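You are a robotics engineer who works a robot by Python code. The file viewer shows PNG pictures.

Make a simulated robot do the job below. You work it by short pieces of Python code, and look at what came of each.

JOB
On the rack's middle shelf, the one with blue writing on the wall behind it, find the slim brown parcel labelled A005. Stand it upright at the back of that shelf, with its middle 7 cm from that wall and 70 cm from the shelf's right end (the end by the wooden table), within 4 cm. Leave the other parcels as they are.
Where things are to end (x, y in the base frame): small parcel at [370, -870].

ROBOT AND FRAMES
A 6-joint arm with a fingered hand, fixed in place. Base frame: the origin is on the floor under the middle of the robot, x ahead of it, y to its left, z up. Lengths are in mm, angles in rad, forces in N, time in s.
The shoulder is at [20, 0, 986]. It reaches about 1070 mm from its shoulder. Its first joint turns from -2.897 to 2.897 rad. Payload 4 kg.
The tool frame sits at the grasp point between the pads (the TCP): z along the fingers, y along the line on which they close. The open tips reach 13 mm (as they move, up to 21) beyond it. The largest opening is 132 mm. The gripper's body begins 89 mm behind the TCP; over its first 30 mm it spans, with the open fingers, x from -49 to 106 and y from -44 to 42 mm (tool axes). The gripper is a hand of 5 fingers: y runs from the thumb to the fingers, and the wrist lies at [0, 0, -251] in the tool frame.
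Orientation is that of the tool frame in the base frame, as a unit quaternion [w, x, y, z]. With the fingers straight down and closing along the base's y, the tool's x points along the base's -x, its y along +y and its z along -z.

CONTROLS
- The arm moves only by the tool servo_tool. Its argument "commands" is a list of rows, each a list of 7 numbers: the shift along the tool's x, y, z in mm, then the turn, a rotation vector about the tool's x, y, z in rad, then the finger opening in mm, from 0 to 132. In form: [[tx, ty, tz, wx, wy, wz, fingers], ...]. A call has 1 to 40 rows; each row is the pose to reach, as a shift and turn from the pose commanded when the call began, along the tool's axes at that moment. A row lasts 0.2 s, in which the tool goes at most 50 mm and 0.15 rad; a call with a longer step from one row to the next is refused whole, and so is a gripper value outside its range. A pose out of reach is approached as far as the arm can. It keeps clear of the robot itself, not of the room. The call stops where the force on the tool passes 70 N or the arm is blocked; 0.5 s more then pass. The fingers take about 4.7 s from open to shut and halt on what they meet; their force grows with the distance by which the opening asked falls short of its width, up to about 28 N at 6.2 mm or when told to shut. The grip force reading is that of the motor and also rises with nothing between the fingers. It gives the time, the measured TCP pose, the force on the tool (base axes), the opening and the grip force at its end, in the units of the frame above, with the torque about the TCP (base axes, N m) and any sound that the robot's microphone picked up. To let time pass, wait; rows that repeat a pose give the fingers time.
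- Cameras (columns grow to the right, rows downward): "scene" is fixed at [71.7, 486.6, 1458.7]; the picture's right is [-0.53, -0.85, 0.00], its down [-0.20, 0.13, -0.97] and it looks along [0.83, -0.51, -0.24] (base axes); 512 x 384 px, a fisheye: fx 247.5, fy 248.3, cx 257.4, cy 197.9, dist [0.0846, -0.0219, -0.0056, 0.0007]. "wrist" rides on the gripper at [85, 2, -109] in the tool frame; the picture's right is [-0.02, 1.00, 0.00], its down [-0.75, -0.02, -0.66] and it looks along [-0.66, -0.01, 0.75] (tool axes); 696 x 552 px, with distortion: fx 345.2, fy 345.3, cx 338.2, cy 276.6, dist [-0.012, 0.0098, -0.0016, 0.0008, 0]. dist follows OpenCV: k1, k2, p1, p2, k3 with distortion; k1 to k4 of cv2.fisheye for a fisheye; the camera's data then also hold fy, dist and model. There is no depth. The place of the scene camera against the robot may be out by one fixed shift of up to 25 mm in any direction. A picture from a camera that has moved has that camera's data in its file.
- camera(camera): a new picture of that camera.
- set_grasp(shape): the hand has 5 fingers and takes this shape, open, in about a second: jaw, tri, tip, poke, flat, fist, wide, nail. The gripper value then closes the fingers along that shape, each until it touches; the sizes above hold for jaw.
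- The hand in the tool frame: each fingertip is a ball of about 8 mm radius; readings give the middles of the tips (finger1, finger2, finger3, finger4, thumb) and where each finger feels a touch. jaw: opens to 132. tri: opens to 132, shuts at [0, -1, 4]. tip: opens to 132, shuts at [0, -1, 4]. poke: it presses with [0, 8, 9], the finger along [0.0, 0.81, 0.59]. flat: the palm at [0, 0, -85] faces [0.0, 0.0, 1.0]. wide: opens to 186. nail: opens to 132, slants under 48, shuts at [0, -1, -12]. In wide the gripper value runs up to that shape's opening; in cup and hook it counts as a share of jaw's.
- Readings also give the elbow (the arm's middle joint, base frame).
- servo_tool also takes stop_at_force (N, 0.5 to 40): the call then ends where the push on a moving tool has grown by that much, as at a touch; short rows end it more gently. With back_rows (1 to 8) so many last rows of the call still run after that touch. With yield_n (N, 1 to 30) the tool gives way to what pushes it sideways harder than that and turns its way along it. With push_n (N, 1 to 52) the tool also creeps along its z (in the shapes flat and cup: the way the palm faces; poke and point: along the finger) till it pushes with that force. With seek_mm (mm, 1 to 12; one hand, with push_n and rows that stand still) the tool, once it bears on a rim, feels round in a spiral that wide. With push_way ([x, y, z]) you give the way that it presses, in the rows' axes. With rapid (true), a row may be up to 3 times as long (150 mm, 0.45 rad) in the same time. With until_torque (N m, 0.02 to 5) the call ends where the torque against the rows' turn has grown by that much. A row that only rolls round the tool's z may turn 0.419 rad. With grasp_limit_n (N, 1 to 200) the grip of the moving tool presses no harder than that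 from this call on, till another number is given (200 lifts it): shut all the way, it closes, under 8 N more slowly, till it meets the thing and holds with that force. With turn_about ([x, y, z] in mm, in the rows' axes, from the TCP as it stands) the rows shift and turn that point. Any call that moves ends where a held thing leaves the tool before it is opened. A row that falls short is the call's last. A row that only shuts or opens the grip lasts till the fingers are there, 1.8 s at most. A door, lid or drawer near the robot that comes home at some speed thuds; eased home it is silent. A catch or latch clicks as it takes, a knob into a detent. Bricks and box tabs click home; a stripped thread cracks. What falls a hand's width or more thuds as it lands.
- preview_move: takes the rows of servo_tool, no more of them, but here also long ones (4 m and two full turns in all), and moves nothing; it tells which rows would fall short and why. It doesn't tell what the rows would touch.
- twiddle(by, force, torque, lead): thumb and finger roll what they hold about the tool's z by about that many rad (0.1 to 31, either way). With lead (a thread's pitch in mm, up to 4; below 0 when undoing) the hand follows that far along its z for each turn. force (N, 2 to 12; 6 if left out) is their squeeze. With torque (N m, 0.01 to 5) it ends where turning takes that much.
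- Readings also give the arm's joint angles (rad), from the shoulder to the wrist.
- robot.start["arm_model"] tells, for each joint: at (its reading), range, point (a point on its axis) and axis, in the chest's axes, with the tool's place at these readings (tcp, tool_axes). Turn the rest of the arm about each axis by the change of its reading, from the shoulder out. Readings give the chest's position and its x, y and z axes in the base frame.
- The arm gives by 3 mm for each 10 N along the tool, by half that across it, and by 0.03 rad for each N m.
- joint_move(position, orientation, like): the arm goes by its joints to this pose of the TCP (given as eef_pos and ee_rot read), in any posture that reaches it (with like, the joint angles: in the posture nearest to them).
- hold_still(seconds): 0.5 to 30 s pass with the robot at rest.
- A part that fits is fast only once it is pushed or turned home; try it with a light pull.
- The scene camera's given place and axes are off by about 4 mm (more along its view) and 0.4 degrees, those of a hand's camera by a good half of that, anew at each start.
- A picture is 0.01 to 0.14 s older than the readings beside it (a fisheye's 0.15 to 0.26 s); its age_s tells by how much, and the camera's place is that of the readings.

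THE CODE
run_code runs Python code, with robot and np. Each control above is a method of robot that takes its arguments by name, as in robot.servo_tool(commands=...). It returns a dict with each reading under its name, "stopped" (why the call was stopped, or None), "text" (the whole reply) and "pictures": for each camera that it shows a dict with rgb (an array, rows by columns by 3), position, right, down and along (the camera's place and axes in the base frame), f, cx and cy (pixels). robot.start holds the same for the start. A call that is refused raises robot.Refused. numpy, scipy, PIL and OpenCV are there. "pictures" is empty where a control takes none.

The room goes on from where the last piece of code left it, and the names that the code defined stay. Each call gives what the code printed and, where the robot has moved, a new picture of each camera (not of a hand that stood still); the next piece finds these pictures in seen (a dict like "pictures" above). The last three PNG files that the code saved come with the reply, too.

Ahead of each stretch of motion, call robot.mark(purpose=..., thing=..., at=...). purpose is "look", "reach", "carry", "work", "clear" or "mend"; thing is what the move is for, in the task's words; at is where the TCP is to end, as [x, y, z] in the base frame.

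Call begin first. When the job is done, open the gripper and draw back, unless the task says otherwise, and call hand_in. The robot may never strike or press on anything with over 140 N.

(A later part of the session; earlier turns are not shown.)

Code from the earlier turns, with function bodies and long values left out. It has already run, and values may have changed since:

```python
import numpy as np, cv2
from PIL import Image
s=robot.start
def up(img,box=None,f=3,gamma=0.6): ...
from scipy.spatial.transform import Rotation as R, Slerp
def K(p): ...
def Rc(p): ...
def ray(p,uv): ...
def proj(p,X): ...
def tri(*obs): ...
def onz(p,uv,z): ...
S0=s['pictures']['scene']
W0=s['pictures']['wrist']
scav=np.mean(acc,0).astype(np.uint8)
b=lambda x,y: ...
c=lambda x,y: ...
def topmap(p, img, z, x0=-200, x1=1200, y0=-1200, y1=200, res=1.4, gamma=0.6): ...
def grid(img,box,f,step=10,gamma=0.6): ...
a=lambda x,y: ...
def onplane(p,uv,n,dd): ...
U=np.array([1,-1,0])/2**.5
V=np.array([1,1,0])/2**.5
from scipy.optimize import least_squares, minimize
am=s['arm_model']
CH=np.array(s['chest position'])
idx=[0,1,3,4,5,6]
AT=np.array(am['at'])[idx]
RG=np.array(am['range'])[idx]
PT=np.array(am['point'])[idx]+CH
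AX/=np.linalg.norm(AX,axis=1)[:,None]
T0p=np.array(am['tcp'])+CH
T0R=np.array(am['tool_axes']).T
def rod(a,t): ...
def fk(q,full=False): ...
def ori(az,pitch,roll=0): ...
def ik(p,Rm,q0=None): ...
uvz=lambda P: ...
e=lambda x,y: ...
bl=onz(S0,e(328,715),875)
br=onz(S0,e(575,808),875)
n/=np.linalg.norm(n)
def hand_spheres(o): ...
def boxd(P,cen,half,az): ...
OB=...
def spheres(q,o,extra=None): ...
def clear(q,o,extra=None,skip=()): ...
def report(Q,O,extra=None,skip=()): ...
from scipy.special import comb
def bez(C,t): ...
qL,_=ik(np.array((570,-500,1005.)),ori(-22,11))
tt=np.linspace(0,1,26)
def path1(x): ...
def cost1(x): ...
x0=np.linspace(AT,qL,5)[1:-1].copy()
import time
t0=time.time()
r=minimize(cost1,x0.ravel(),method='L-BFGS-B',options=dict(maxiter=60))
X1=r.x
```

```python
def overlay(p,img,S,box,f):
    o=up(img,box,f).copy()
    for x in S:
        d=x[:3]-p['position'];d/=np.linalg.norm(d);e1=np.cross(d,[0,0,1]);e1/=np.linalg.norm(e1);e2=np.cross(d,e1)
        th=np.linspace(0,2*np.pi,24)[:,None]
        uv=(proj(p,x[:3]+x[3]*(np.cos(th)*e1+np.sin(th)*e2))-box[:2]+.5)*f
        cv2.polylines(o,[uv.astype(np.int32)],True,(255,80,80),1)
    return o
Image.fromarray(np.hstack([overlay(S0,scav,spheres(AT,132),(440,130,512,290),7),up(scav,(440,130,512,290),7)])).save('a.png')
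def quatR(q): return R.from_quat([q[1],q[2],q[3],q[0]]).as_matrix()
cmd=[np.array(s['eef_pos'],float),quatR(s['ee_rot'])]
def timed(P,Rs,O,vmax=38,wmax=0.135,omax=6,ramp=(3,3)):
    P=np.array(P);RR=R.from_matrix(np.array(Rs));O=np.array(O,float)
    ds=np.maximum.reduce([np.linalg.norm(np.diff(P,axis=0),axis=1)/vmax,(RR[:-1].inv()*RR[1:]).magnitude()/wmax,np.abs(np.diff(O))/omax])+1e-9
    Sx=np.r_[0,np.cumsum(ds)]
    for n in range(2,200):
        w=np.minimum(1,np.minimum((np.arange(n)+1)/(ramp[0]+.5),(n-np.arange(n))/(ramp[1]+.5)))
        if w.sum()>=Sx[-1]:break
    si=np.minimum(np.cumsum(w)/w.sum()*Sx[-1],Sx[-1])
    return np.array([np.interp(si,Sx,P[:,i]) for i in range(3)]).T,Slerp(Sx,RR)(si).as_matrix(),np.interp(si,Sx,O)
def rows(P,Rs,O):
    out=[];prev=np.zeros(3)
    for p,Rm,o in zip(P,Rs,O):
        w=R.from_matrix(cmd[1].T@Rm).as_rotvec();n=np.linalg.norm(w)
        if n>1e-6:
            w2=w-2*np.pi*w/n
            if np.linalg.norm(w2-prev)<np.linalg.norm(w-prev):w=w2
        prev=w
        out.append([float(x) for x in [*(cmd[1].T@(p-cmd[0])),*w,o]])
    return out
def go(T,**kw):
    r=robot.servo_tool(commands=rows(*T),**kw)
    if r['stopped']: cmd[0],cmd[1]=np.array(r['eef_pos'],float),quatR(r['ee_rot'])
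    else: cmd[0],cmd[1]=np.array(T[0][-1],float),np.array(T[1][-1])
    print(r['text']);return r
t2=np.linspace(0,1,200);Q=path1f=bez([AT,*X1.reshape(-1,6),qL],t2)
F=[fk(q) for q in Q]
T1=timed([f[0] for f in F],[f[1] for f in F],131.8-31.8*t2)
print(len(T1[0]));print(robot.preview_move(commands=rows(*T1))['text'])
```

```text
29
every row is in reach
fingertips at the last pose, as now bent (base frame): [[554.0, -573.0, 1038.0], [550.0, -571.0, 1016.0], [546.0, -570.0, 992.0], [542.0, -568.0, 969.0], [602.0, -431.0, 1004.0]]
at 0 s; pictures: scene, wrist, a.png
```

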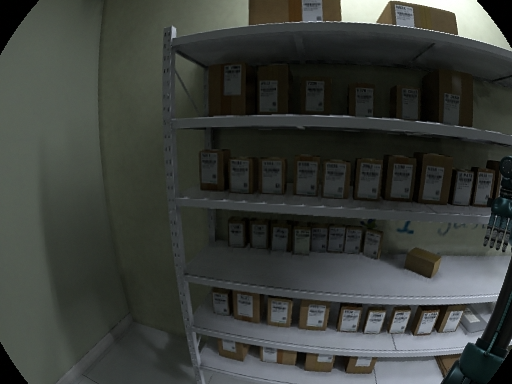

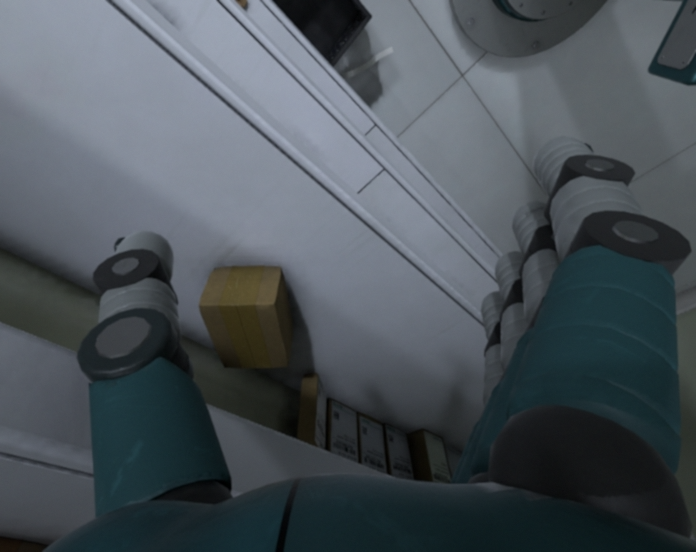

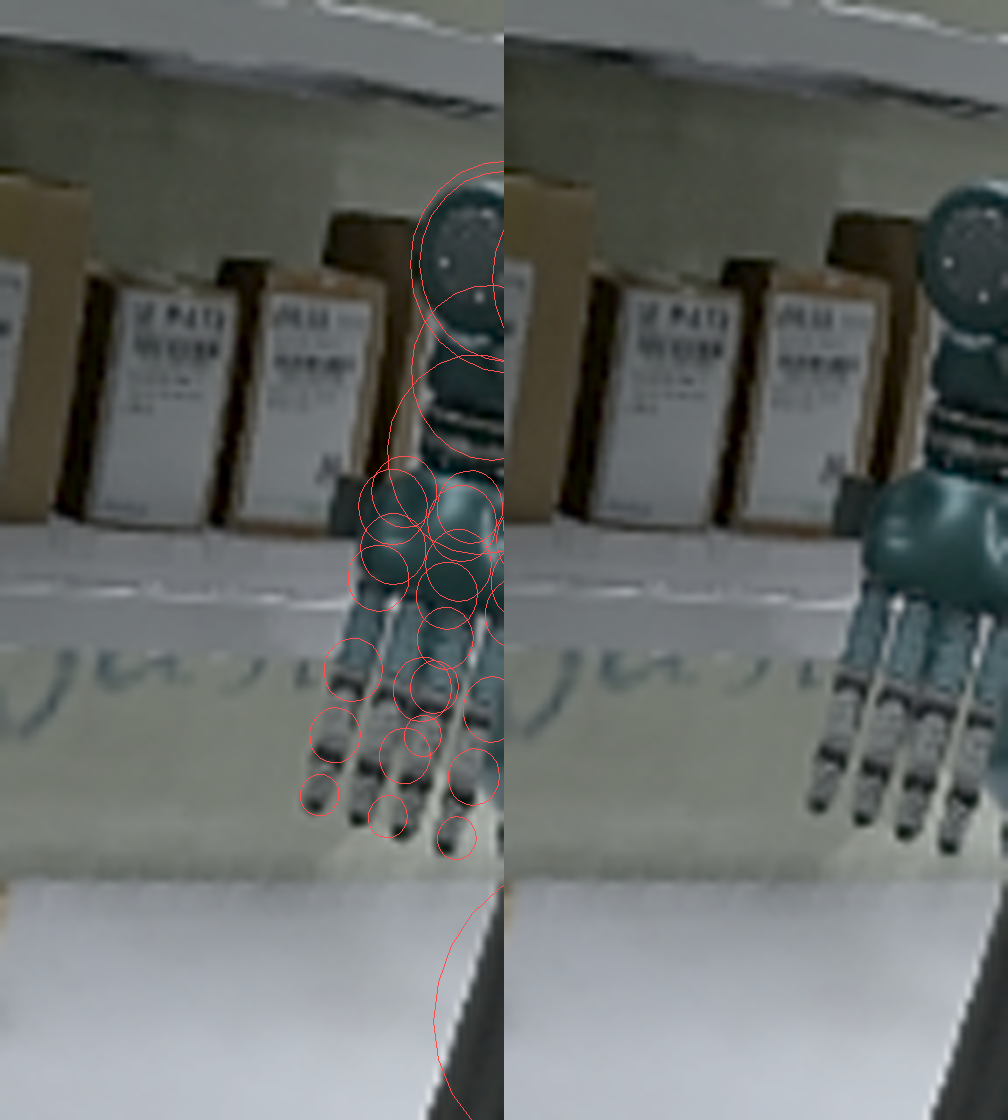

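```python
def jac(q):
    p,Rm,P,Ts=fk(q,True);J=[]
    for i in range(6):
        a_=Ts[i][0]@AX[i];J.append(np.r_[np.cross(a_,p-P[i])/300,a_])
    return np.array(J).T
dets=np.array([np.linalg.det(jac(q)) for q in Q[::10]]);print(dets)
if (np.sign(dets)==np.sign(dets[0])).all() and np.abs(dets).min()>0.1:
    robot.mark(purpose='reach',thing='slim brown parcel A005',at=[570,-500,1005])
    r=go(T1)
```

```text
[ 0.315  0.034 -0.264 -0.568 -0.868 -1.157 -1.428 -1.678 -1.901 -2.093 -2.253 -2.378 -2.467 -2.519 -2.537 -2.52  -2.471 -2.391 -2.284 -2.149]
at 0 s; pictures: none, as the robot has not moved
```

```python
rng=np.random.default_rng(0)
def allik(p,Rm,qc,n=25):
    sol=[]
    for i in range(n):
        q,er=ik(p,Rm,qc+rng.normal(0,0.5,6))
        if er<0.5 and all(np.abs(q-x).max()>0.01 for x in sol):sol.append(q)
    return sol
for i in [-1,0,1,2,3,4,5,6,8,10,13]:
    p,Rm=(T1[0][i],T1[1][i]) if i>=0 else fk(AT)
    for q in allik(p,Rm,Q[min(199,max(0,i*6))]):
        print(i,q.round(2),round(np.linalg.det(jac(q)),2),int(min(clear(q,130).values())))
```

```text
-1 [ 1.53  0.45  1.12 -1.19  1.57 -1.91] 0.32 22
-1 [ 1.39  0.33  1.32 -0.    1.5  -2.96] -0.21 22
0 [ 1.54  0.44  1.15 -1.19  1.56 -1.89] 0.27 28
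0 [ 1.43  0.32  1.33 -0.19  1.5  -2.77] -0.21 28
1 [ 1.56  0.43  1.19 -1.19  1.53 -1.84] 0.19 36
1 [ 1.49  0.34  1.33 -0.53  1.49 -2.43] -0.17 36
2 [ 1.57  0.39  1.3  -1.02  1.48 -1.92] -0.05 46
2 [ 1.59  0.42  1.25 -1.19  1.49 -1.76] 0.05 46
3 [ 1.61  0.4   1.32 -1.19  1.44 -1.67] -0.12 56
4 [ 1.63  0.4   1.38 -1.19  1.38 -1.58] -0.29 65
5 [ 1.65  0.39  1.44 -1.19  1.33 -1.49] -0.47 71
6 [ 1.66  0.39  1.49 -1.19  1.27 -1.4 ] -0.65 75
8 [ 1.67  0.4   1.59 -1.18  1.14 -1.22] -1.02 73
10 [ 1.66  0.42  1.68 -1.17  1.01 -1.03] -1.38 63
13 [ 1.62  0.46  1.79 -1.14  0.79 -0.74] -1.87 60
at 0 s; pictures: none, as the robot has not moved
```

```python
ok=True;q=AT.copy()
for i in range(12):
    q0=q.copy()
    if i>=2:q0[3]=-1.466;q0[5]=q[5]+(q[3]+1.466)
    q,er=ik(T1[0][i],T1[1][i],q0);cl=min(clear(q,130).values());print(i,q.round(2),round(er,1),int(cl));ok&=cl>20 and er<8
print(ok)
if ok:
    robot.mark(purpose='reach',thing='slim brown parcel A005',at=[570,-500,1005])
    r=go(T1)
```

```text
0 [ 1.54  0.44  1.15 -1.19  1.56 -1.89] 0.0 28
1 [ 1.56  0.43  1.19 -1.19  1.53 -1.84] 0.0 36
2 [ 1.59  0.42  1.25 -1.19  1.49 -1.76] 0.0 46
3 [ 1.62  0.46  1.23 -1.47  1.45 -1.41] 0.7 56
4 [ 1.63  0.4   1.38 -1.19  1.38 -1.58] 0.0 65
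5 [ 1.65  0.39  1.44 -1.19  1.33 -1.49] 0.0 71
6 [ 1.66  0.39  1.49 -1.19  1.27 -1.4 ] 0.0 75
7 [ 1.67  0.39  1.55 -1.18  1.21 -1.31] 0.0 79
8 [ 1.67  0.4   1.59 -1.18  1.14 -1.22] 0.0 73
9 [ 1.67  0.41  1.64 -1.17  1.08 -1.12] 0.0 67
10 [ 1.66  0.42  1.68 -1.17  1.01 -1.03] 0.0 63
11 [ 1.65  0.43  1.72 -1.16  0.94 -0.93] 0.0 61
True
clock: 6.2
eef_pos: [570.6, -499.2, 1005.0]
ee_rot: [0.12, 0.759, -0.145, 0.623]
contact_force: [0.2, -0.7, 0.8]
moment: [-0.05, 0.0, 0.0]
opening: 100.4
grasp_force: 0.0
shape: jaw
fingertips: [[35.0, 58.0, 5.8], [12.5, 58.1, 4.7], [-12.1, 58.0, 4.7], [-35.4, 58.2, 5.2], [0.1, -60.3, 2.9]]
joint angles: [1.021, 0.665, 0.0, 1.943, -0.803, -0.614, 0.887]
elbow: [183.9, -265.2, 1318.1]
joints allow a turn about the tool's z of: [2.094, -3.84]
chest position: [-0.6, -0.3, 986.0]
chest axes: [[1.0, 0.0, 0.0], [0.0, 1.0, 0.0], [0.0, 0.0, 1.0]]
at 6 s; pictures: scene, wrist
```

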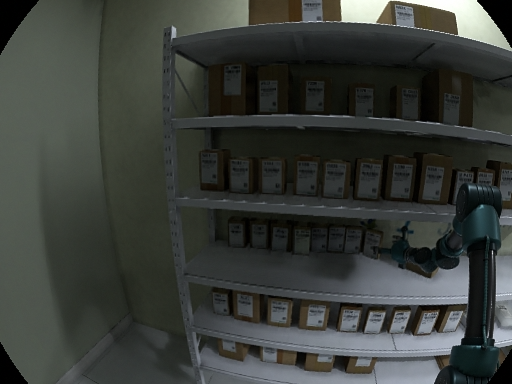

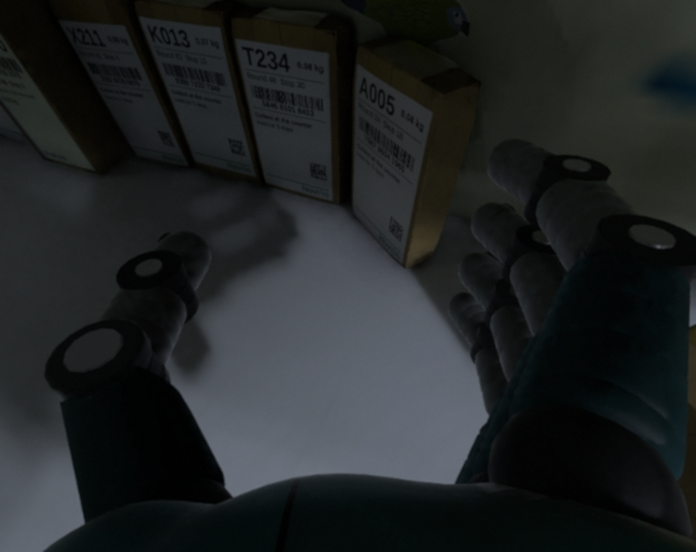

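```python
def avg(cam,n=6):
    ps=[robot.camera(camera=cam)['pictures'][cam] for i in range(n)]
    return ps[-1],np.mean([p['rgb'].astype(float) for p in ps],0)
W1,w1=avg('wrist');S1,s1=avg('scene')
print(W1['position'])
Image.fromarray(grid(np.clip(w1*2,0,255),(310,0,540,290),4,gamma=0.55)).save('a.png')
qn=np.array(r['joint angles'])[idx]
Image.fromarray(np.vstack([overlay(S1,s1,spheres(qn,100),(350,180,512,290),6),up(s1,(350,180,512,290),6)])).save('b.png')
Image.fromarray(topmap(W1,np.clip(w1*2,0,255),875,450,900,-800,-350,0.5)).save('c.png')
```

```text
[ 484.5 -467.7 1110.9]
at 6 s; pictures: a.png, b.png, c.png
```

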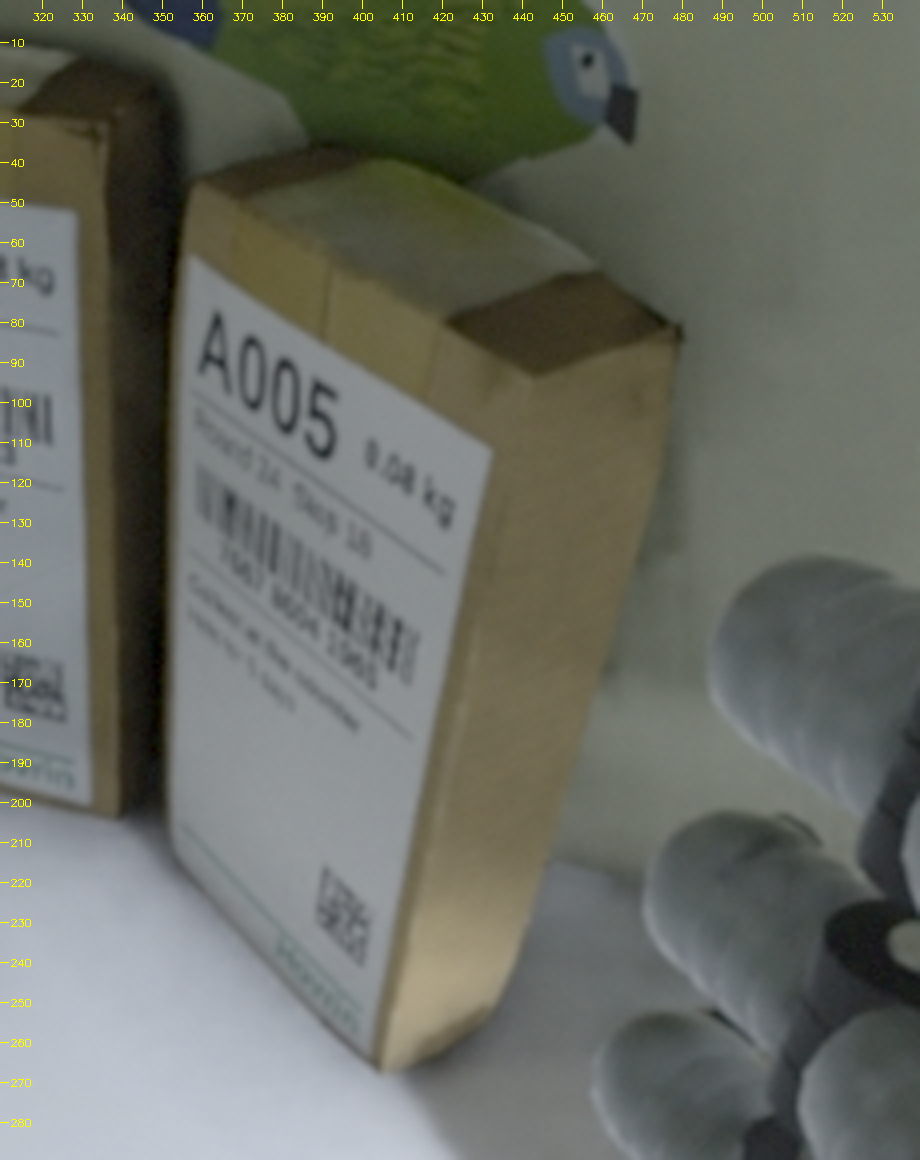

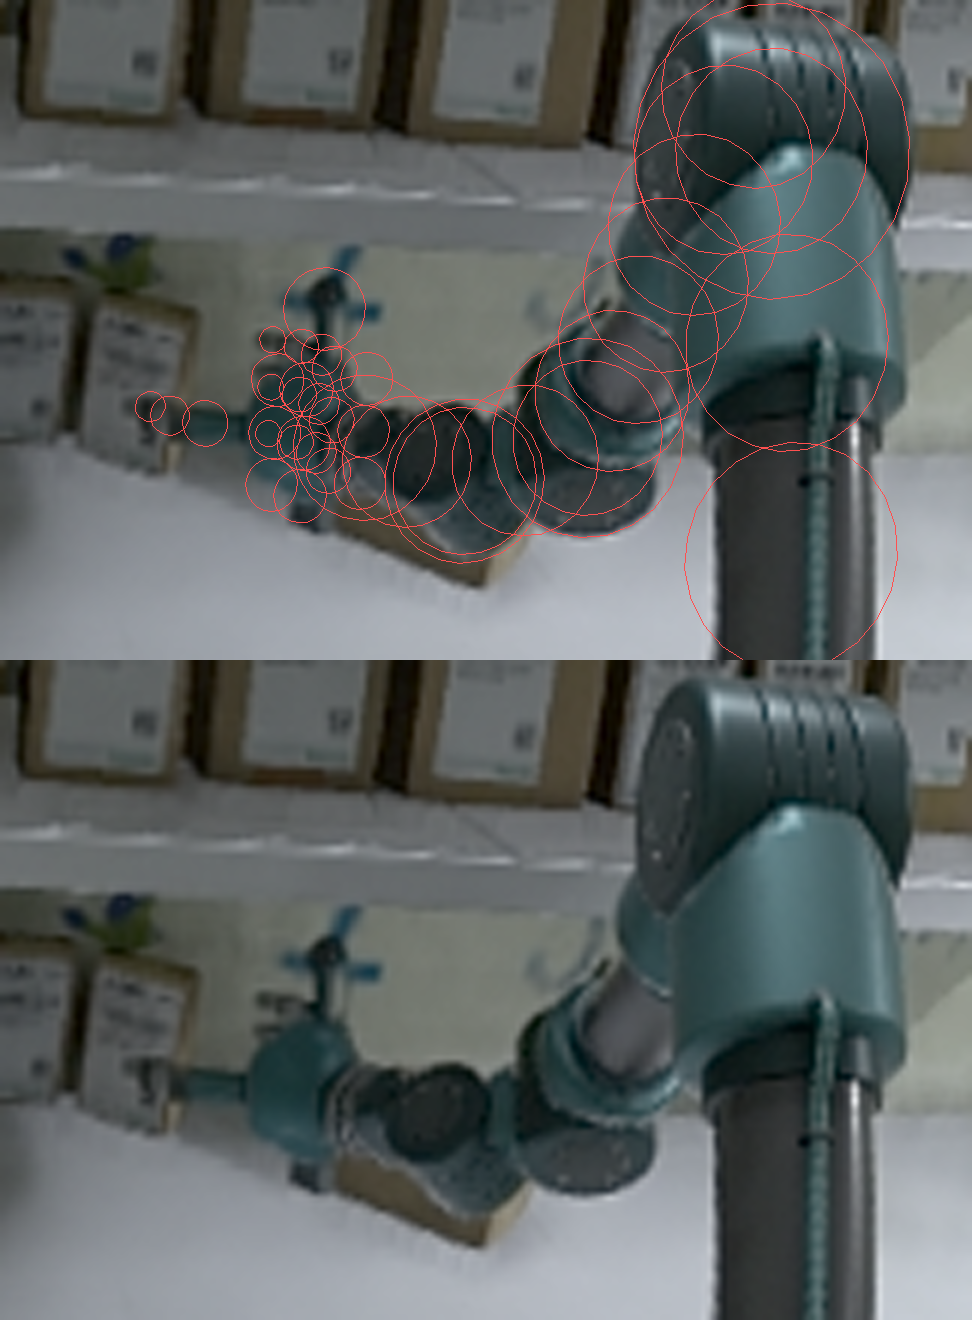

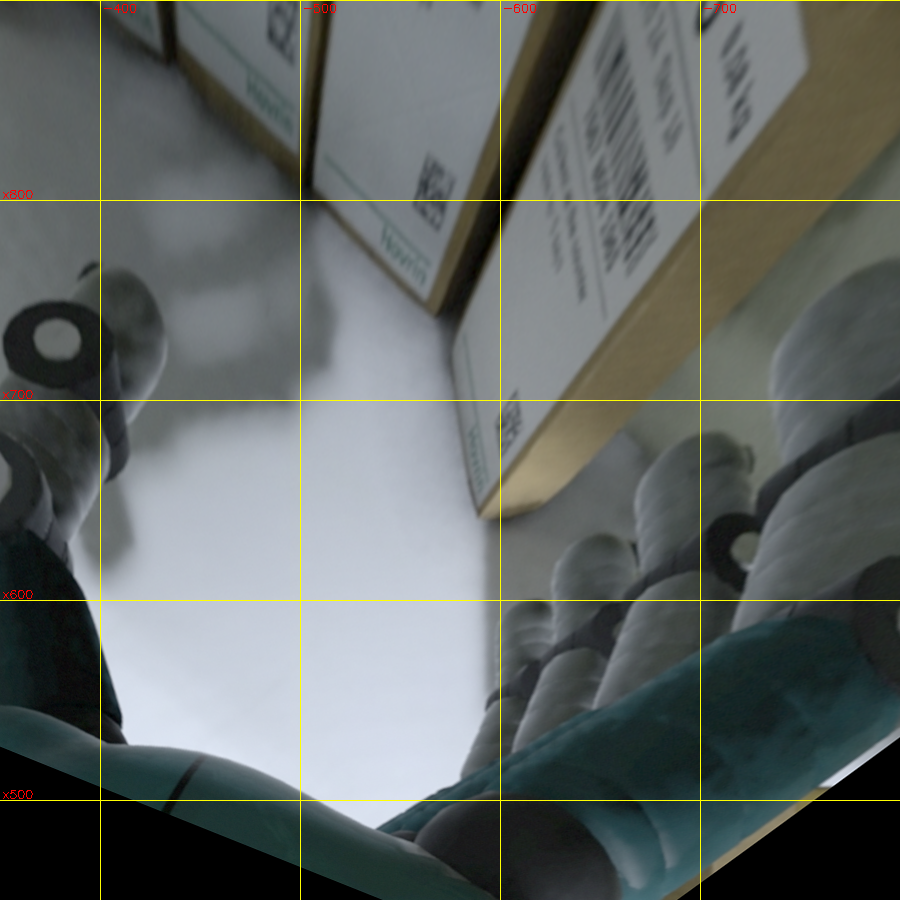

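```python
g=lambda x,y:(310+(x+.5)/4-.5,(y+.5)/4-.5)
h=lambda x,y:(280+(1259-x+.5)/7-.5,360+(909-y+.5)/7-.5)
print('T234 corner',tri((W0,h(918,640)),(W1,g(122,818))))
print('T234 QR',tri((W0,h(864,517)),(W1,g(32,685)),(S0,e(207,597))))
print('A005 QR',tri((W1,g(343,917)),(S0,e(535,682))))
print('A005 corner',tri((W0,h(1005,818)),(W1,g(382,1074))),tri((W0,h(1005,818)),(W1,g(382,1074)),(S0,e(580,808))))
def corner(x,sg):
    cx,cy,az,L,T,H,z0=x
    return np.array([cx,cy,z0])+rod([0,0,1],np.radians(az))@np.array([sg[0]*L/2,sg[1]*T/2,sg[2]*H])
obs=[(W1,(1,1,1),g(192,183)),(W1,(-1,1,1),g(532,378)),(W1,(-1,-1,1),g(681,330)),(W1,(1,-1,1),g(330,143)),(W1,(1,1,0),g(170,850)),(W1,(-1,1,0),g(382,1074)),(W1,(-1,-1,0),g(492,1018)),
 (W0,(-1,1,0),h(1003,818)),(W0,(-1,-1,0),h(1105,805)),(S0,(-1,1,0),e(580,808)),(S0,(1,1,0),e(328,715)),(S0,(-1,-1,1),e(692,298))]
f=lambda x:np.concatenate([proj(p,corner(x,sg))-uv for p,sg,uv in obs])
rr=least_squares(f,[690,-597,8,86,28,142,875]);PB=rr.x;print(PB,rr.fun.round(1))
print('wall',uvz([onz(W1,g(560,860),PB[6]),onz(W1,g(630,885),PB[6])]))
for sg in [(1,1,0),(1,-1,0),(-1,1,0),(-1,-1,0)]:print(sg,corner(PB,sg),uvz(corner(PB,sg)))
```

```text
T234 corner (array([ 739.6, -568. ,  877. ]), [0.4, 0.4])
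T234 QR (array([ 763. , -552.4,  907.2]), [1.1, 1.9, 2.2])
A005 QR (array([ 668.2, -588.2,  903.8]), [4.3, 4.3])
A005 corner (array([ 640.7, -589.3,  876. ]), [0.6, 0.6]) (array([ 647.5, -590.5,  872.1]), [0.2, 4.0, 4.0])
[ 686.555 -597.637    9.179   84.824   29.041  147.614  874.376] [-0.7 -0.3 -0.5  0.6  1.4 -0.7 -0.2  0.7  1.1 -0.3  0.  -1.  -1.9 -0.2 -0.4 -0.4  0.4 -0.9  1.4  0.5  0.8  0.7  2.   0.3]
wall [[953.  15. 874.]
 [951.  -2. 874.]]
(1, 1, 0) [ 726.108 -576.537  874.376] [[921. 106. 874.]]
(1, -1, 0) [ 730.74  -605.207  874.376] [[945.  89. 874.]]
(-1, 1, 0) [ 642.37  -590.068  874.376] [[871.  37. 874.]]
(-1, -1, 0) [ 647.003 -618.738  874.376] [[895.  20. 874.]]
at 6 s; pictures: none, as the robot has not moved
```

```python
def totool(p,pos,Rm):
    o=dict(p);o['position']=Rm.T@(p['position']-pos)
    for k in('right','down','along'):o[k]=Rm.T@p[k]
    return o
A_=totool(S0,*fk(AT));B_=totool(S1,*fk(qn))
print(A_['position'],B_['position'])
print(tri((A_,(440+(850-504)/7-.5,130+507/7-.5)),(B_,(350+310/6-.5,180+(1175-660)/6-.5))))
for uv in [(834,480),(834,535),(866,478),(864,537)]: print(onplane(A_,(440+(uv[0]-504)/7-.5,130+uv[1]/7-.5),[0,1,0],0))
for uv in [(291,1185),(325,1193)]: print(onplane(B_,(350+uv[0]/6-.5,180+(uv[1]-660)/6-.5),[0,1,0],0))
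Image.fromarray(np.hstack([up(scav,(472,170,512,255),12),up(s1,(370,205,440,290),12)])).save('a.png')
print('box',tri((W0,c(575,734)),(S0,b(543,447))),onz(W0,c(575,734),951),onz(W0,c(549,609),951),onz(W0,c(562,535),875.5),onz(W0,c(428,537),875.5),onz(W0,c(400,609),951))
```

```text
[  46.996 1020.839 -290.898] [ 283.581 -732.64  -899.354]
(array([ -61.4,   -4.7, -117.8]), [3.7, 3.7])
[ -75.4    0.  -131.6]
[ -69.9    0.  -104.3]
[ -58.5    0.  -136.1]
[ -53.8    0.  -106.9]
[-73.1   0.  -92. ]
[ -68.6    0.  -127.8]
box (array([ 509.6, -624.3,  950.4]), [0.4, 0.4]) [ 509.5 -624.2  951. ] [ 364.1 -624.6  951. ] [ 362.1 -625.1  875.5] [ 362.2 -726.8  875.5] [ 362.4 -725.2  951. ]
at 6 s; pictures: a.png
```

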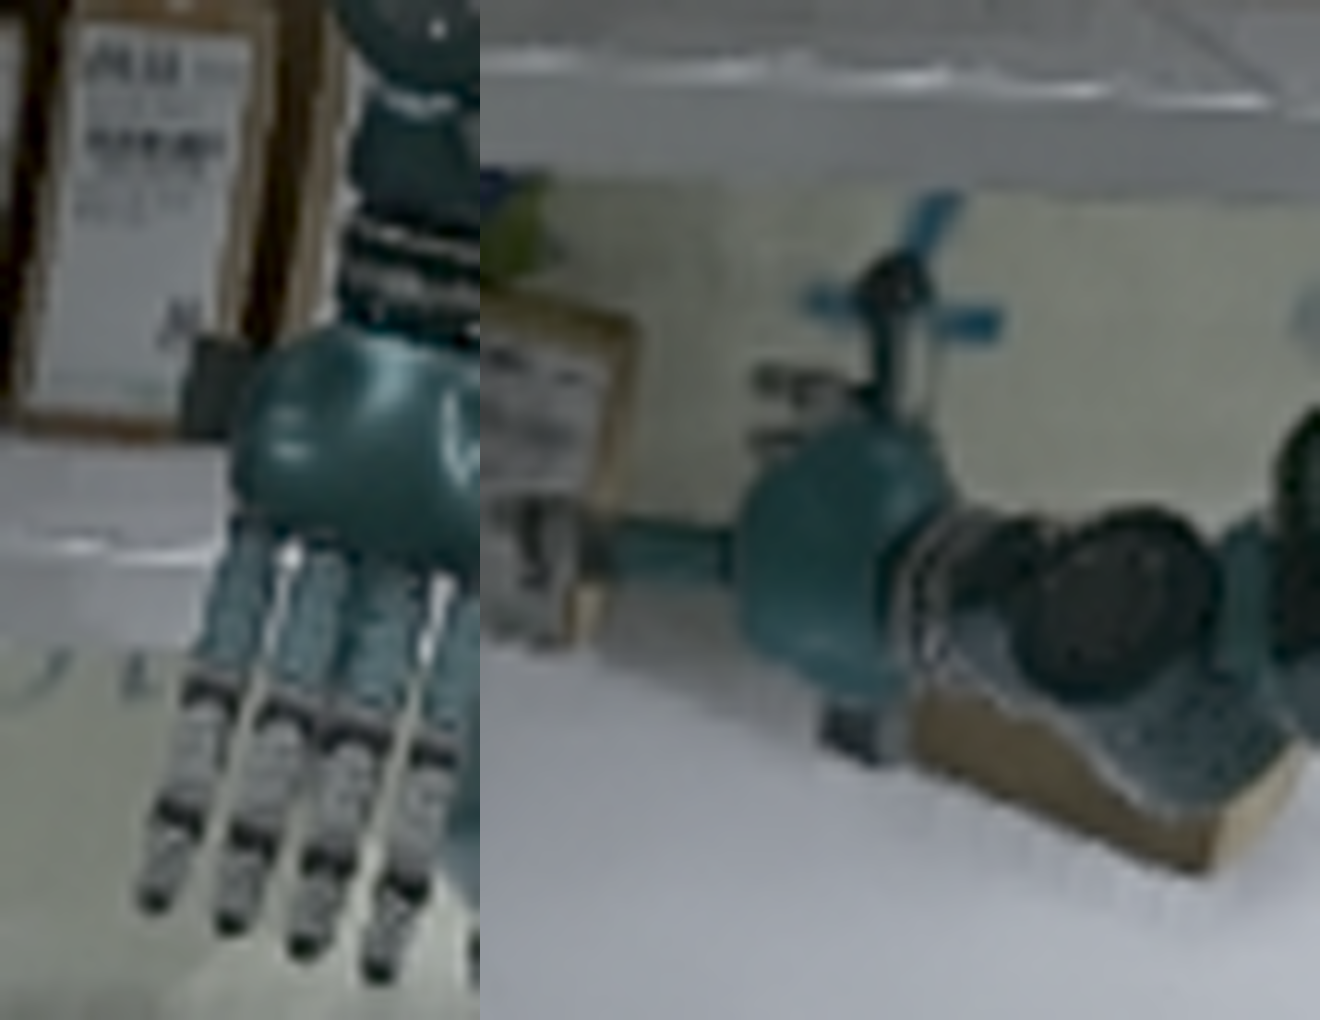

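```python
_hs=hand_spheres
def hand_spheres(o): return np.r_[_hs(o),[[-60,-2,-119,21]]]
AZ=9.2
OB['slim']=(np.array([686,-597.5,948.5]),np.array([43,14.5,73.5]),AZ)
ax=np.array([np.cos(np.radians(AZ)),np.sin(np.radians(AZ)),0])
PG=np.array([686,-597.5,980])-19*ax
def plan(C,t=np.linspace(0,1,120),**kw):
    B=bez(C,t)
    return timed(B[:,:3],[ori(*x) for x in B[:,3:5]],B[:,5],**kw)
def check(T,q,extra=None,skip=()):
    Q=[];E=[]
    for p,Rm in zip(T[0],T[1]):
        q,er=ik(p,Rm,q);Q.append(q);E.append(er)
    report(Q,T[2],extra,skip);print('max err',round(max(E),2),'det',np.round([np.linalg.det(jac(q)) for q in Q],1));return Q
PP=PG-55*ax+[0,0,30]
T2=plan([[*cmd[0],-22,11,100],[565,-555,1016,-8,16,84],[*(PP-42*ax+[0,0,16]),AZ-1,22,66],[*PP,AZ,23,50]],vmax=22,wmax=0.09,ramp=(2,2))
Q2=check(T2,qn)
T3=plan([[*PP,AZ,23,50],[*PG,AZ,23,50]],vmax=16,ramp=(1,2))
Q3=check(T3,Q2[-1])
print(robot.preview_move(commands=rows(*[np.concatenate([a_,b_]) for a_,b_ in zip(T2,T3)]))['text'])
```

```text
[ 569. -507. 1006.] az -20 pit 12 [ 1.04  0.68  1.91 -0.83 -0.57  0.88] 98 {'lower': 74, 'upper': 44, 'box': 61, 'slim': 76}
[ 569. -521. 1009.] az -17 pit 13 [ 1.08  0.7   1.83 -0.87 -0.45  0.88] 94 {'lower': 80, 'upper': 34, 'box': 49, 'slim': 69}
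[ 569. -537. 1012.] az -12 pit 14 [ 1.12  0.73  1.71 -0.92 -0.31  0.89] 89 {'lower': 86, 'upper': 22, 'box': 36, 'slim': 64}
[ 570. -554. 1015.] az -8 pit 16 [ 1.15  0.77  1.58 -0.97 -0.17  0.92] 84 {'upper': 7, 'box': 29, 'slim': 60}
[ 572. -570. 1017.] az -4 pit 18 [ 1.17  0.83  1.44 -1.02 -0.04  0.97] 78 {'upper': -2, 'box': 30, 'slim': 56}
[ 576. -583. 1018.] az 0 pit 19 [ 1.18  0.89  1.28 -1.07  0.07  1.03] 73 {'upper': -13, 'wall': 78, 'box': 34, 'slim': 51}
[ 581. -595. 1018.] az 3 pit 20 [ 1.19  0.95  1.11 -1.12  0.17  1.1 ] 67 {'upper': -19, 'wall': 66, 'box': 35, 'slim': 45}
[ 589. -603. 1017.] az 6 pit 21 [ 1.19  1.03  0.93 -1.17  0.25  1.19] 62 {'upper': -11, 'wall': 56, 'box': 32, 'slim': 39}
[ 598. -609. 1015.] az 8 pit 22 [ 1.18  1.1   0.75 -1.22  0.31  1.29] 57 {'upper': -8, 'wall': 47, 'box': 31, 'slim': 31}
[ 608. -610. 1012.] az 9 pit 23 [ 1.17  1.16  0.61 -1.25  0.34  1.36] 52 {'lower': 89, 'upper': 2, 'wall': 41, 'box': 29, 'slim': 24}
[ 613. -609. 1010.] az 9 pit 23 [ 1.16  1.18  0.56 -1.26  0.35  1.39] 50 {'lower': 87, 'upper': 8, 'wall': 38, 'box': 28, 'slim': 19}
max err 0.0 det [-2.2 -2.5 -2.8 -3.  -3.  -2.9 -2.6 -2.1 -1.5 -1.  -0.9]
[ 620. -608. 1006.] az 9 pit 23 [ 1.15  1.2   0.54 -1.25  0.35  1.4 ] 50 {'lower': 83, 'upper': 14, 'wall': 34, 'box': 24, 'slim': 14}
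[ 632. -606. 1000.] az 9 pit 23 [ 1.14  1.23  0.49 -1.24  0.36  1.42] 50 {'lower': 77, 'upper': 23, 'wall': 27, 'box': 17, 'slim': 9}
[ 643. -605.  994.] az 9 pit 23 [ 1.12  1.27  0.4  -1.25  0.37  1.47] 50 {'lower': 71, 'upper': 36, 'wall': 21, 'box': 11, 'row': 84, 'slim': 8}
[ 654. -602.  987.] az 9 pit 23 [ 1.11  1.31  0.32 -1.24  0.38  1.51] 50 {'lower': 65, 'upper': 45, 'wall': 15, 'box': 7, 'row': 73, 'slim': 7}
[ 662. -600.  982.] az 9 pit 23 [ 1.1   1.32  0.32 -1.23  0.38  1.5 ] 50 {'lower': 60, 'upper': 49, 'wall': 10, 'box': 8, 'row': 65, 'slim': 7}
[ 666. -599.  980.] az 9 pit 23 [ 1.09  1.32  0.32 -1.22  0.38  1.5 ] 50 {'lower': 57, 'upper': 52, 'wall': 8, 'box': 9, 'row': 60, 'slim': 6}
max err 2.99 det [-0.8 -0.6 -0.3 -0.  -0.  -0. ]
would fall short: row 17 (row 17: the arm can't take that pose from this posture; short by 6.0 mm and 0.0 rad; no clear posture reaches the last pose from here; it does with the tool turned by [0.035, -0.262, 0.0] rad about the base axes)
fingertips at the last pose, as now bent (base frame): [[695.0, -655.0, 1010.0], [687.0, -656.0, 989.0], [677.0, -658.0, 967.0], [668.0, -659.0, 945.0], [661.0, -541.0, 978.0]]
at 6 s; pictures: scene, wrist
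```

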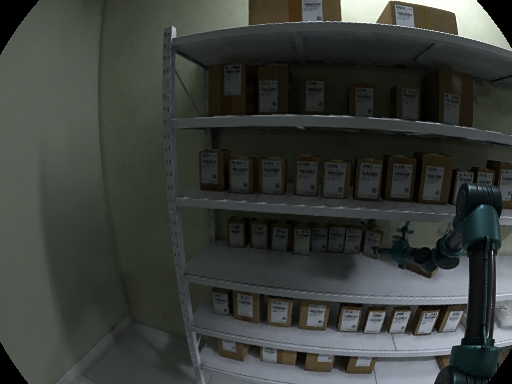

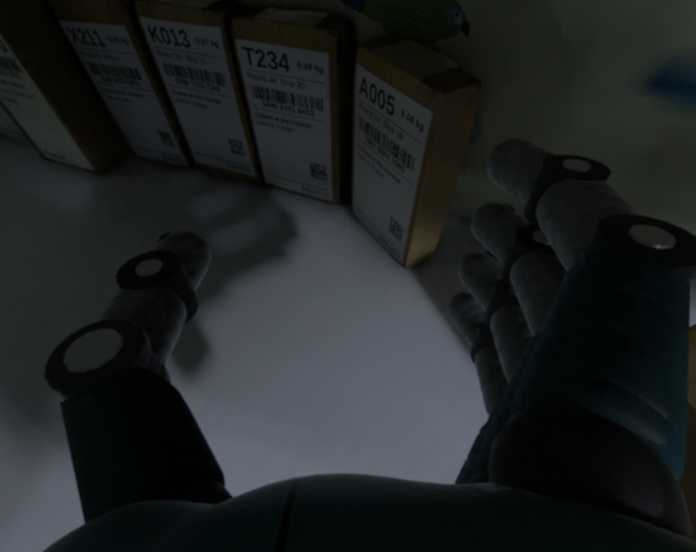

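```python
for az in(0,3,6):
    for pi in(8,12,16):
        for back,dz,daz in((0,0,0),(45,12,-4)):
            q,er=ik(PG-back*ax+[0,0,dz],ori(az+daz,pi),qn);report([q],[50])
```

```text
[ 667. -601.  980.] az -0 pit 8 [ 1.09  1.13  0.98 -1.08 -0.12  1.09] 50 {'lower': 40, 'upper': 23, 'wall': 14, 'box': 6, 'row': 54, 'slim': 8}
[ 623. -608.  992.] az -4 pit 8 [ 1.14  1.03  1.19 -1.08 -0.18  1.  ] 50 {'lower': 52, 'upper': 16, 'wall': 41, 'box': 3, 'slim': 10}
[ 667. -601.  980.] az -0 pit 12 [ 1.08  1.11  0.98 -1.04 -0.05  1.12] 50 {'lower': 49, 'upper': 13, 'wall': 12, 'box': 10, 'row': 54, 'slim': 7}
[ 623. -608.  992.] az -4 pit 12 [ 1.13  1.01  1.18 -1.03 -0.11  1.04] 50 {'lower': 61, 'upper': 4, 'wall': 39, 'box': 5, 'slim': 10}
[ 667. -601.  980.] az -0 pit 16 [ 1.07  1.09  0.97 -1.01  0.03  1.15] 50 {'lower': 57, 'upper': 5, 'wall': 10, 'box': 14, 'row': 54, 'slim': 7}
[ 623. -608.  992.] az -4 pit 16 [ 1.12  0.98  1.17 -0.99 -0.03  1.07] 50 {'lower': 69, 'upper': -4, 'wall': 37, 'box': 9, 'slim': 10}
[ 667. -601.  980.] az 3 pit 8 [ 1.1   1.18  0.88 -1.13 -0.06  1.13] 50 {'lower': 40, 'upper': 33, 'wall': 13, 'box': 4, 'row': 56, 'slim': 8}
[ 623. -608.  992.] az -1 pit 8 [ 1.15  1.07  1.11 -1.13 -0.13  1.03] 50 {'lower': 52, 'upper': 21, 'wall': 40, 'box': -1, 'slim': 11}
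[ 667. -601.  980.] az 3 pit 12 [ 1.09  1.15  0.87 -1.1   0.01  1.16] 50 {'lower': 49, 'upper': 22, 'wall': 11, 'box': 11, 'row': 56, 'slim': 8}
[ 623. -608.  992.] az -1 pit 12 [ 1.14  1.04  1.1  -1.08 -0.06  1.06] 50 {'lower': 61, 'upper': 9, 'wall': 38, 'box': 0, 'slim': 11}
[ 667. -601.  980.] az 3 pit 16 [ 1.09  1.13  0.86 -1.07  0.09  1.19] 50 {'lower': 57, 'upper': 13, 'wall': 9, 'box': 10, 'row': 56, 'slim': 7}
[ 623. -608.  992.] az -1 pit 16 [ 1.13  1.02  1.09 -1.04  0.02  1.09] 50 {'lower': 69, 'upper': -2, 'wall': 37, 'box': 3, 'slim': 11}
[ 667. -601.  980.] az 6 pit 8 [ 1.11  1.24  0.73 -1.19 -0.01  1.2 ] 50 {'lower': 40, 'upper': 49, 'wall': 12, 'box': 2, 'row': 57, 'slim': 8}
[ 623. -608.  992.] az 2 pit 8 [ 1.16  1.11  1.01 -1.18 -0.07  1.06] 50 {'lower': 52, 'upper': 25, 'wall': 39, 'box': -8, 'slim': 13}
[ 667. -601.  980.] az 6 pit 12 [ 1.1   1.21  0.73 -1.16  0.07  1.22] 50 {'lower': 49, 'upper': 37, 'wall': 10, 'box': 8, 'row': 57, 'slim': 8}
[ 623. -608.  992.] az 2 pit 12 [ 1.15  1.08  1.01 -1.14 -0.    1.09] 50 {'lower': 61, 'upper': 16, 'wall': 38, 'box': -6, 'slim': 13}
[ 667. -601.  980.] az 6 pit 16 [ 1.1   1.2   0.71 -1.13  0.14  1.25] 50 {'lower': 57, 'upper': 27, 'wall': 9, 'box': 7, 'row': 57, 'slim': 8}
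[ 623. -608.  992.] az 2 pit 16 [ 1.14  1.06  1.   -1.1   0.07  1.12] 50 {'lower': 69, 'upper': 3, 'wall': 36, 'box': -1, 'slim': 12}
at 6 s; pictures: none, as the robot has not moved
```

```python
S1,s1=avg('scene',16)
p,Rm,P,Ts=fk(qn,True)
box=(420,175,505,280);f_=8
Sa=np.c_[np.linspace(P[2],P[3],7),np.full(7,30)]
im=np.clip(s1*1.6,0,255)
Image.fromarray(np.hstack([overlay(S1,im,Sa,box,f_),up(im,box,f_)])).save('a.png')
print(uvz(P))
```

```text
[[  14.   14.  810.]
 [  14.   14.  986.]
 [ 318.  -59. 1319.]
 [ 486. -100. 1104.]
 [ 530.  -48. 1054.]
 [ 593.  -21. 1040.]]
at 6 s; pictures: a.png
```

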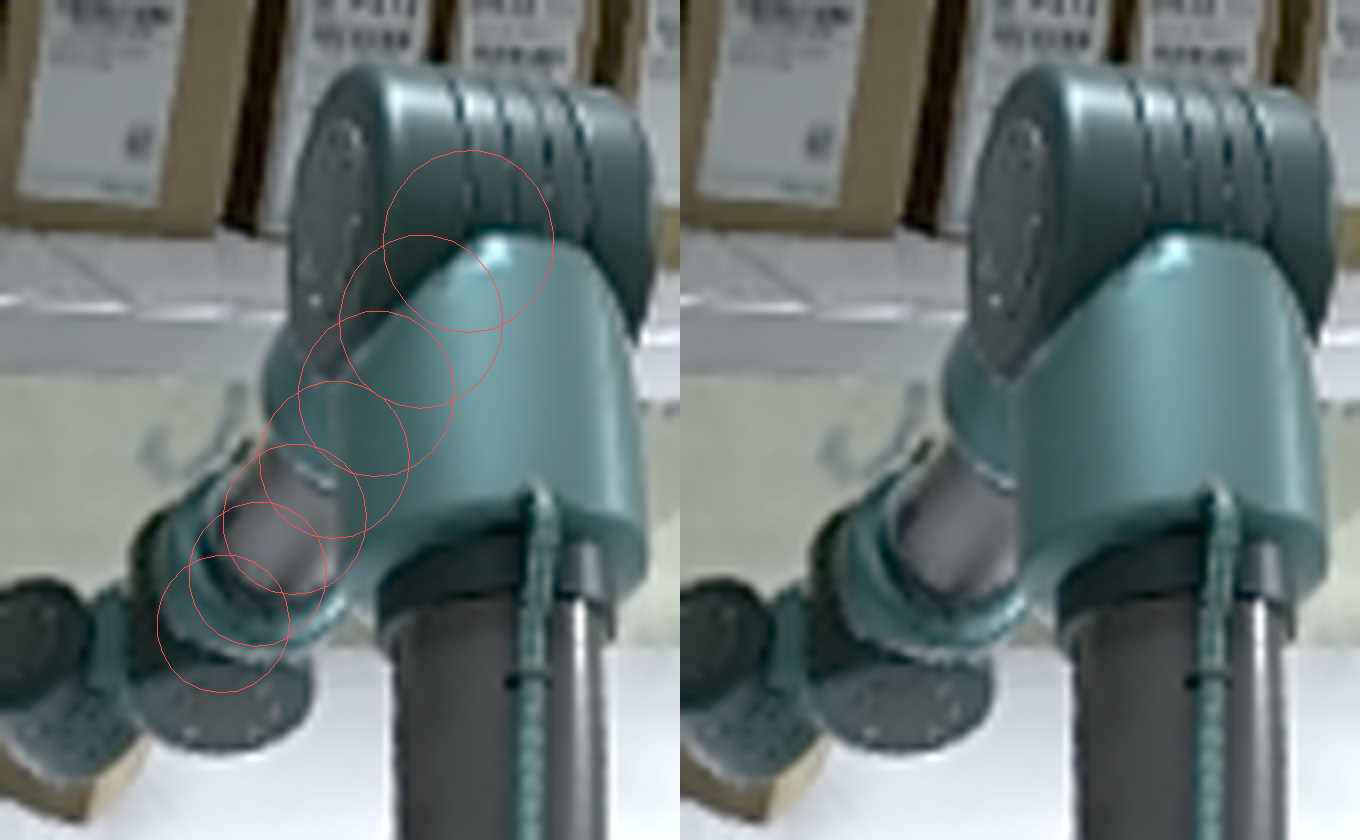

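```python
BL=np.array([[-72,y,z,2] for y in(-14,-1,12) for z in(-104,-119,-134)],float)
def hand_spheres(o):
    S=_hs(o);S[-3]=(0,0,-160,40);S[-2]=(0,0,-200,40)
    return np.r_[S,BL,[[0,0,-180,40],[0,0,-225,42],[12,o/2+8,5,10],[-12,o/2+8,5,10]]]
def spheres(q,o,extra=None):
    p,Rm,P,Ts=fk(q,True);H=hand_spheres(o)
    if extra is not None:H=np.r_[H,extra]
    S=[np.c_[H[:,:3]@Rm.T+p,H[:,3]]]
    for A,B,r,n_ in((P[1]+(P[2]-P[1])*0.6,P[2],52,3),(P[2],P[3],45,12),(P[3],P[4],45,3)):
        S.append(np.c_[np.linspace(A,B,n_),np.full(n_,r)])
    S.append([[*P[2],72],[*P[3],62]])
    return np.vstack(S)
OB['upper']=(U*745+[0,0,1690],np.array([200,1500,500]),-45)
def ikf(p,Rm,q):
    q=q.copy()
    for i in range(12):
        a_,b_=fk(q);er=np.r_[(p-a_)/300,R.from_matrix(Rm@b_.T).as_rotvec()]
        if np.abs(er).max()<1e-9:break
        J=jac(q);q=q+np.linalg.solve(J.T@J+1e-6*np.eye(6),J.T@er)
    return q
PG=np.array([686,-597.5,981])-17*ax
G=[*PG,3,14,50]
tt=np.linspace(0,1,18)
def ctrl(x): return [[*cmd[0],-22,11,100]]+[[*v,o] for v,o in zip(x.reshape(-1,5),(70,50,50))]+[G]
def cost2(x):
    B=bez(ctrl(x),tt);q=qn.copy()
    cst=17*((np.diff(B[:,:5],axis=0)*[1,1,1,3,3]/60)**2).sum()
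    for b_ in B[1:-1]:
        q=ikf(b_[:3],ori(*b_[3:5]),q);cl=clear(q,b_[5])
        for k,m in(('upper',30),('box',22),('wall',12),('slim',14)):cst+=0.01*max(0,m-cl[k])**2
    return cst
x0=np.array([[580,-560,1005,-18,12],[595,-610,1000,-12,13],[635,-606,995,-4,14]],float)
t0=time.time();rr=minimize(cost2,x0.ravel(),method='L-BFGS-B',options=dict(maxiter=40,eps=1e-3));print(rr.fun,time.time()-t0);X2=rr.x;print(X2.reshape(-1,5))
T2=plan(ctrl(X2),vmax=16,wmax=0.06,ramp=(2,3));Q2=check(T2,qn)
```

```text
16.748267146252644 20.806089162826538
[[ 590.942 -530.137 1004.175  -21.925    8.106]
 [ 589.444 -599.349 1011.842    8.171    3.756]
 [ 630.026 -610.28  1043.741  -17.527   -3.202]]
[ 572. -502. 1005.] az -22 pit 11 [ 1.02  0.67  1.93 -0.8  -0.62  0.89] 98 {'lower': 75, 'upper': 41, 'box': 66, 'slim': 77}
[ 575. -508. 1005.] az -21 pit 10 [ 1.03  0.69  1.91 -0.82 -0.61  0.88] 93 {'lower': 74, 'upper': 41, 'box': 63, 'slim': 72}
[ 578. -516. 1005.] az -20 pit 10 [ 1.04  0.71  1.87 -0.86 -0.59  0.87] 87 {'lower': 73, 'upper': 42, 'box': 57, 'slim': 66}
[ 582. -526. 1006.] az -18 pit 9 [ 1.06  0.74  1.82 -0.9  -0.55  0.85] 81 {'lower': 72, 'upper': 44, 'box': 50, 'slim': 59}
[ 585. -537. 1007.] az -16 pit 8 [ 1.08  0.78  1.75 -0.95 -0.5   0.83] 75 {'lower': 72, 'upper': 40, 'box': 45, 'slim': 52}
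[ 590. -549. 1009.] az -13 pit 7 [ 1.1   0.82  1.66 -1.01 -0.45  0.83] 70 {'lower': 72, 'upper': 36, 'box': 34, 'slim': 45}
[ 595. -563. 1012.] az -10 pit 6 [ 1.12  0.87  1.56 -1.06 -0.39  0.85] 64 {'lower': 72, 'upper': 32, 'box': 26, 'slim': 38}
[ 602. -576. 1015.] az -8 pit 4 [ 1.13  0.92  1.46 -1.09 -0.35  0.88] 59 {'lower': 73, 'upper': 31, 'wall': 78, 'box': 27, 'slim': 32}
[ 612. -589. 1017.] az -7 pit 4 [ 1.13  0.96  1.36 -1.1  -0.32  0.92] 55 {'lower': 73, 'upper': 28, 'wall': 64, 'box': 22, 'slim': 23}
[ 624. -598. 1017.] az -6 pit 4 [ 1.12  0.99  1.28 -1.09 -0.29  0.97] 52 {'lower': 73, 'upper': 28, 'wall': 49, 'box': 20, 'slim': 14}
[ 638. -602. 1012.] az -5 pit 5 [ 1.11  1.01  1.2  -1.06 -0.25  1.02] 51 {'lower': 71, 'upper': 25, 'wall': 36, 'box': 17, 'row': 79, 'slim': 7}
[ 651. -603. 1004.] az -4 pit 8 [ 1.1   1.04  1.12 -1.05 -0.17  1.06] 50 {'lower': 68, 'upper': 25, 'wall': 25, 'box': 14, 'row': 68, 'slim': 7}
[ 659. -602.  995.] az -1 pit 10 [ 1.09  1.08  1.03 -1.05 -0.09  1.1 ] 50 {'lower': 64, 'upper': 29, 'wall': 17, 'box': 10, 'row': 61, 'slim': 8}
[ 665. -601.  988.] az 1 pit 12 [ 1.09  1.11  0.95 -1.06 -0.02  1.14] 50 {'lower': 61, 'upper': 34, 'wall': 13, 'box': 8, 'row': 57, 'slim': 8}
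[ 668. -601.  983.] az 2 pit 13 [ 1.09  1.13  0.89 -1.07  0.02  1.16] 50 {'lower': 59, 'upper': 38, 'wall': 10, 'box': 9, 'row': 55, 'slim': 7}
[ 669. -600.  981.] az 3 pit 14 [ 1.09  1.14  0.86 -1.08  0.05  1.18] 50 {'lower': 57, 'upper': 41, 'wall': 9, 'box': 10, 'row': 54, 'slim': 7}
max err 0.0 det [-2.  -2.1 -2.2 -2.3 -2.5 -2.7 -2.8 -2.9 -2.9 -2.9 -2.9 -2.8 -2.7 -2.5 -2.3 -2.2]
at 6 s; pictures: none, as the robot has not moved
```

```python
PP=np.array([618,-604,1018.])
T2=plan([[*cmd[0],-22,11,100],[585,-535,1008,-18,8,80],[592,-598,1020,-10,3,56],[*PP,-7,3,50]],vmax=18,wmax=0.06,omax=5.6,ramp=(1,2));Q2=check(T2,qn)
mc=min(min(clear(q,o).values()) for q,o in zip(Q2,T2[2]));mc2=min(min(clear(q,o+10).values()) for q,o in zip(Q2,T2[2]));print(mc,mc2)
if min(mc,mc2)>12:
    robot.mark(purpose='reach',thing='slim brown parcel A005',at=PP.tolist())
    r=go(T2)
```

```text
[ 572. -506. 1006.] az -21 pit 10 [ 1.03  0.68  1.92 -0.82 -0.61  0.88] 97 {'lower': 75, 'upper': 41, 'box': 63, 'slim': 75}
[ 576. -516. 1007.] az -20 pit 10 [ 1.04  0.71  1.87 -0.86 -0.59  0.86] 92 {'lower': 75, 'upper': 41, 'box': 55, 'slim': 68}
[ 579. -526. 1008.] az -19 pit 9 [ 1.06  0.73  1.83 -0.89 -0.56  0.85] 86 {'lower': 74, 'upper': 42, 'box': 48, 'slim': 63}
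[ 582. -537. 1010.] az -18 pit 8 [ 1.08  0.76  1.77 -0.93 -0.53  0.85] 81 {'lower': 74, 'upper': 41, 'box': 42, 'slim': 57}
[ 585. -548. 1011.] az -16 pit 7 [ 1.09  0.79  1.71 -0.96 -0.5   0.84] 76 {'lower': 74, 'upper': 37, 'box': 37, 'slim': 52}
[ 589. -560. 1013.] az -15 pit 6 [ 1.11  0.82  1.65 -0.99 -0.46  0.85] 71 {'lower': 74, 'upper': 34, 'box': 29, 'slim': 48}
[ 593. -571. 1015.] az -13 pit 5 [ 1.12  0.86  1.58 -1.02 -0.43  0.86] 66 {'lower': 74, 'upper': 32, 'wall': 89, 'box': 23, 'slim': 44}
[ 598. -583. 1016.] az -11 pit 4 [ 1.13  0.9   1.5  -1.05 -0.39  0.88] 61 {'lower': 74, 'upper': 30, 'wall': 78, 'box': 23, 'slim': 40}
[ 604. -594. 1018.] az -9 pit 4 [ 1.14  0.94  1.41 -1.07 -0.35  0.91] 56 {'lower': 74, 'upper': 29, 'wall': 67, 'box': 22, 'slim': 32}
[ 612. -601. 1018.] az -8 pit 3 [ 1.14  0.97  1.32 -1.09 -0.32  0.94] 52 {'lower': 73, 'upper': 29, 'wall': 56, 'box': 18, 'slim': 20}
[ 618. -604. 1018.] az -7 pit 3 [ 1.13  0.99  1.28 -1.09 -0.31  0.96] 50 {'lower': 73, 'upper': 30, 'wall': 51, 'box': 18, 'slim': 14}
max err 0.0 det [-2.1 -2.2 -2.3 -2.4 -2.5 -2.6 -2.7 -2.8 -2.9 -2.9 -2.9]
14.951391129413835 18.20571443503991
clock: 8.9
eef_pos: [619.2, -604.6, 1017.8]
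ee_rot: [0.042, 0.724, -0.042, 0.687]
contact_force: [0.2, 0.1, -0.4]
moment: [0.01, -0.03, -0.01]
opening: 47.5
grasp_force: 0.0
shape: jaw
fingertips: [[34.9, 30.1, 4.3], [11.7, 31.6, 4.9], [-11.5, 30.7, 5.1], [-34.6, 30.8, 5.5], [-0.7, -32.9, 3.0]]
joint angles: [1.134, 0.993, 0.0, 1.274, -1.094, -0.302, 0.96]
elbow: [191.3, -365.7, 1199.6]
joints allow a turn about the tool's z of: [1.92, -3.84]
chest position: [-0.6, -0.3, 986.0]
chest axes: [[1.0, 0.0, 0.0], [0.0, 1.0, 0.0], [0.0, 0.0, 1.0]]
at 9 s; pictures: scene, wrist
```

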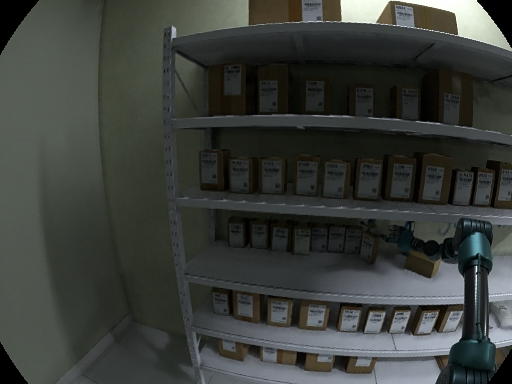

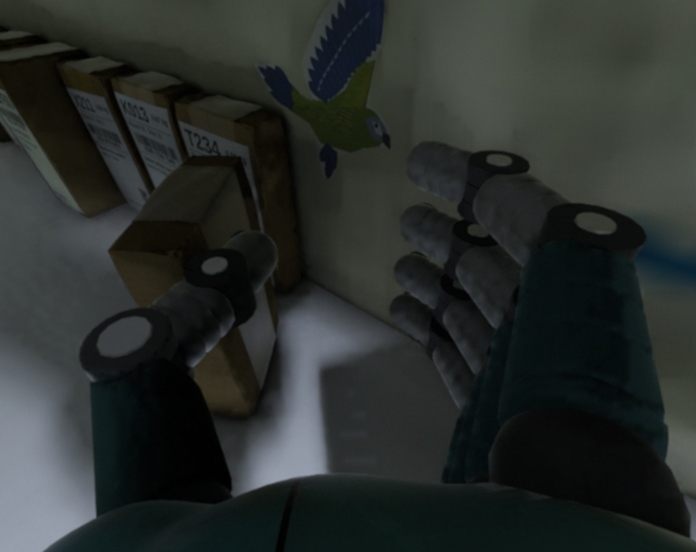

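```python
W2,w2=avg('wrist',8);S2,s2=avg('scene',10)
qn=np.array(r['joint angles'])[idx]
print(W2['position'])
Image.fromarray(grid(np.clip(w2*2,0,255),(80,80,380,440),3,20,gamma=0.55)).save('a.png')
Image.fromarray(np.vstack([up(np.clip(x*1.5,0,255),(330,205,460,285),8) for x in(scav.astype(float),s2)])).save('b.png')
Image.fromarray(topmap(W2,np.clip(w2*2,0,255),875,450,900,-800,-350,0.5)).save('c.png')
```

```text
[ 514.  -591.8 1107.4]
at 9 s; pictures: a.png, b.png, c.png
```

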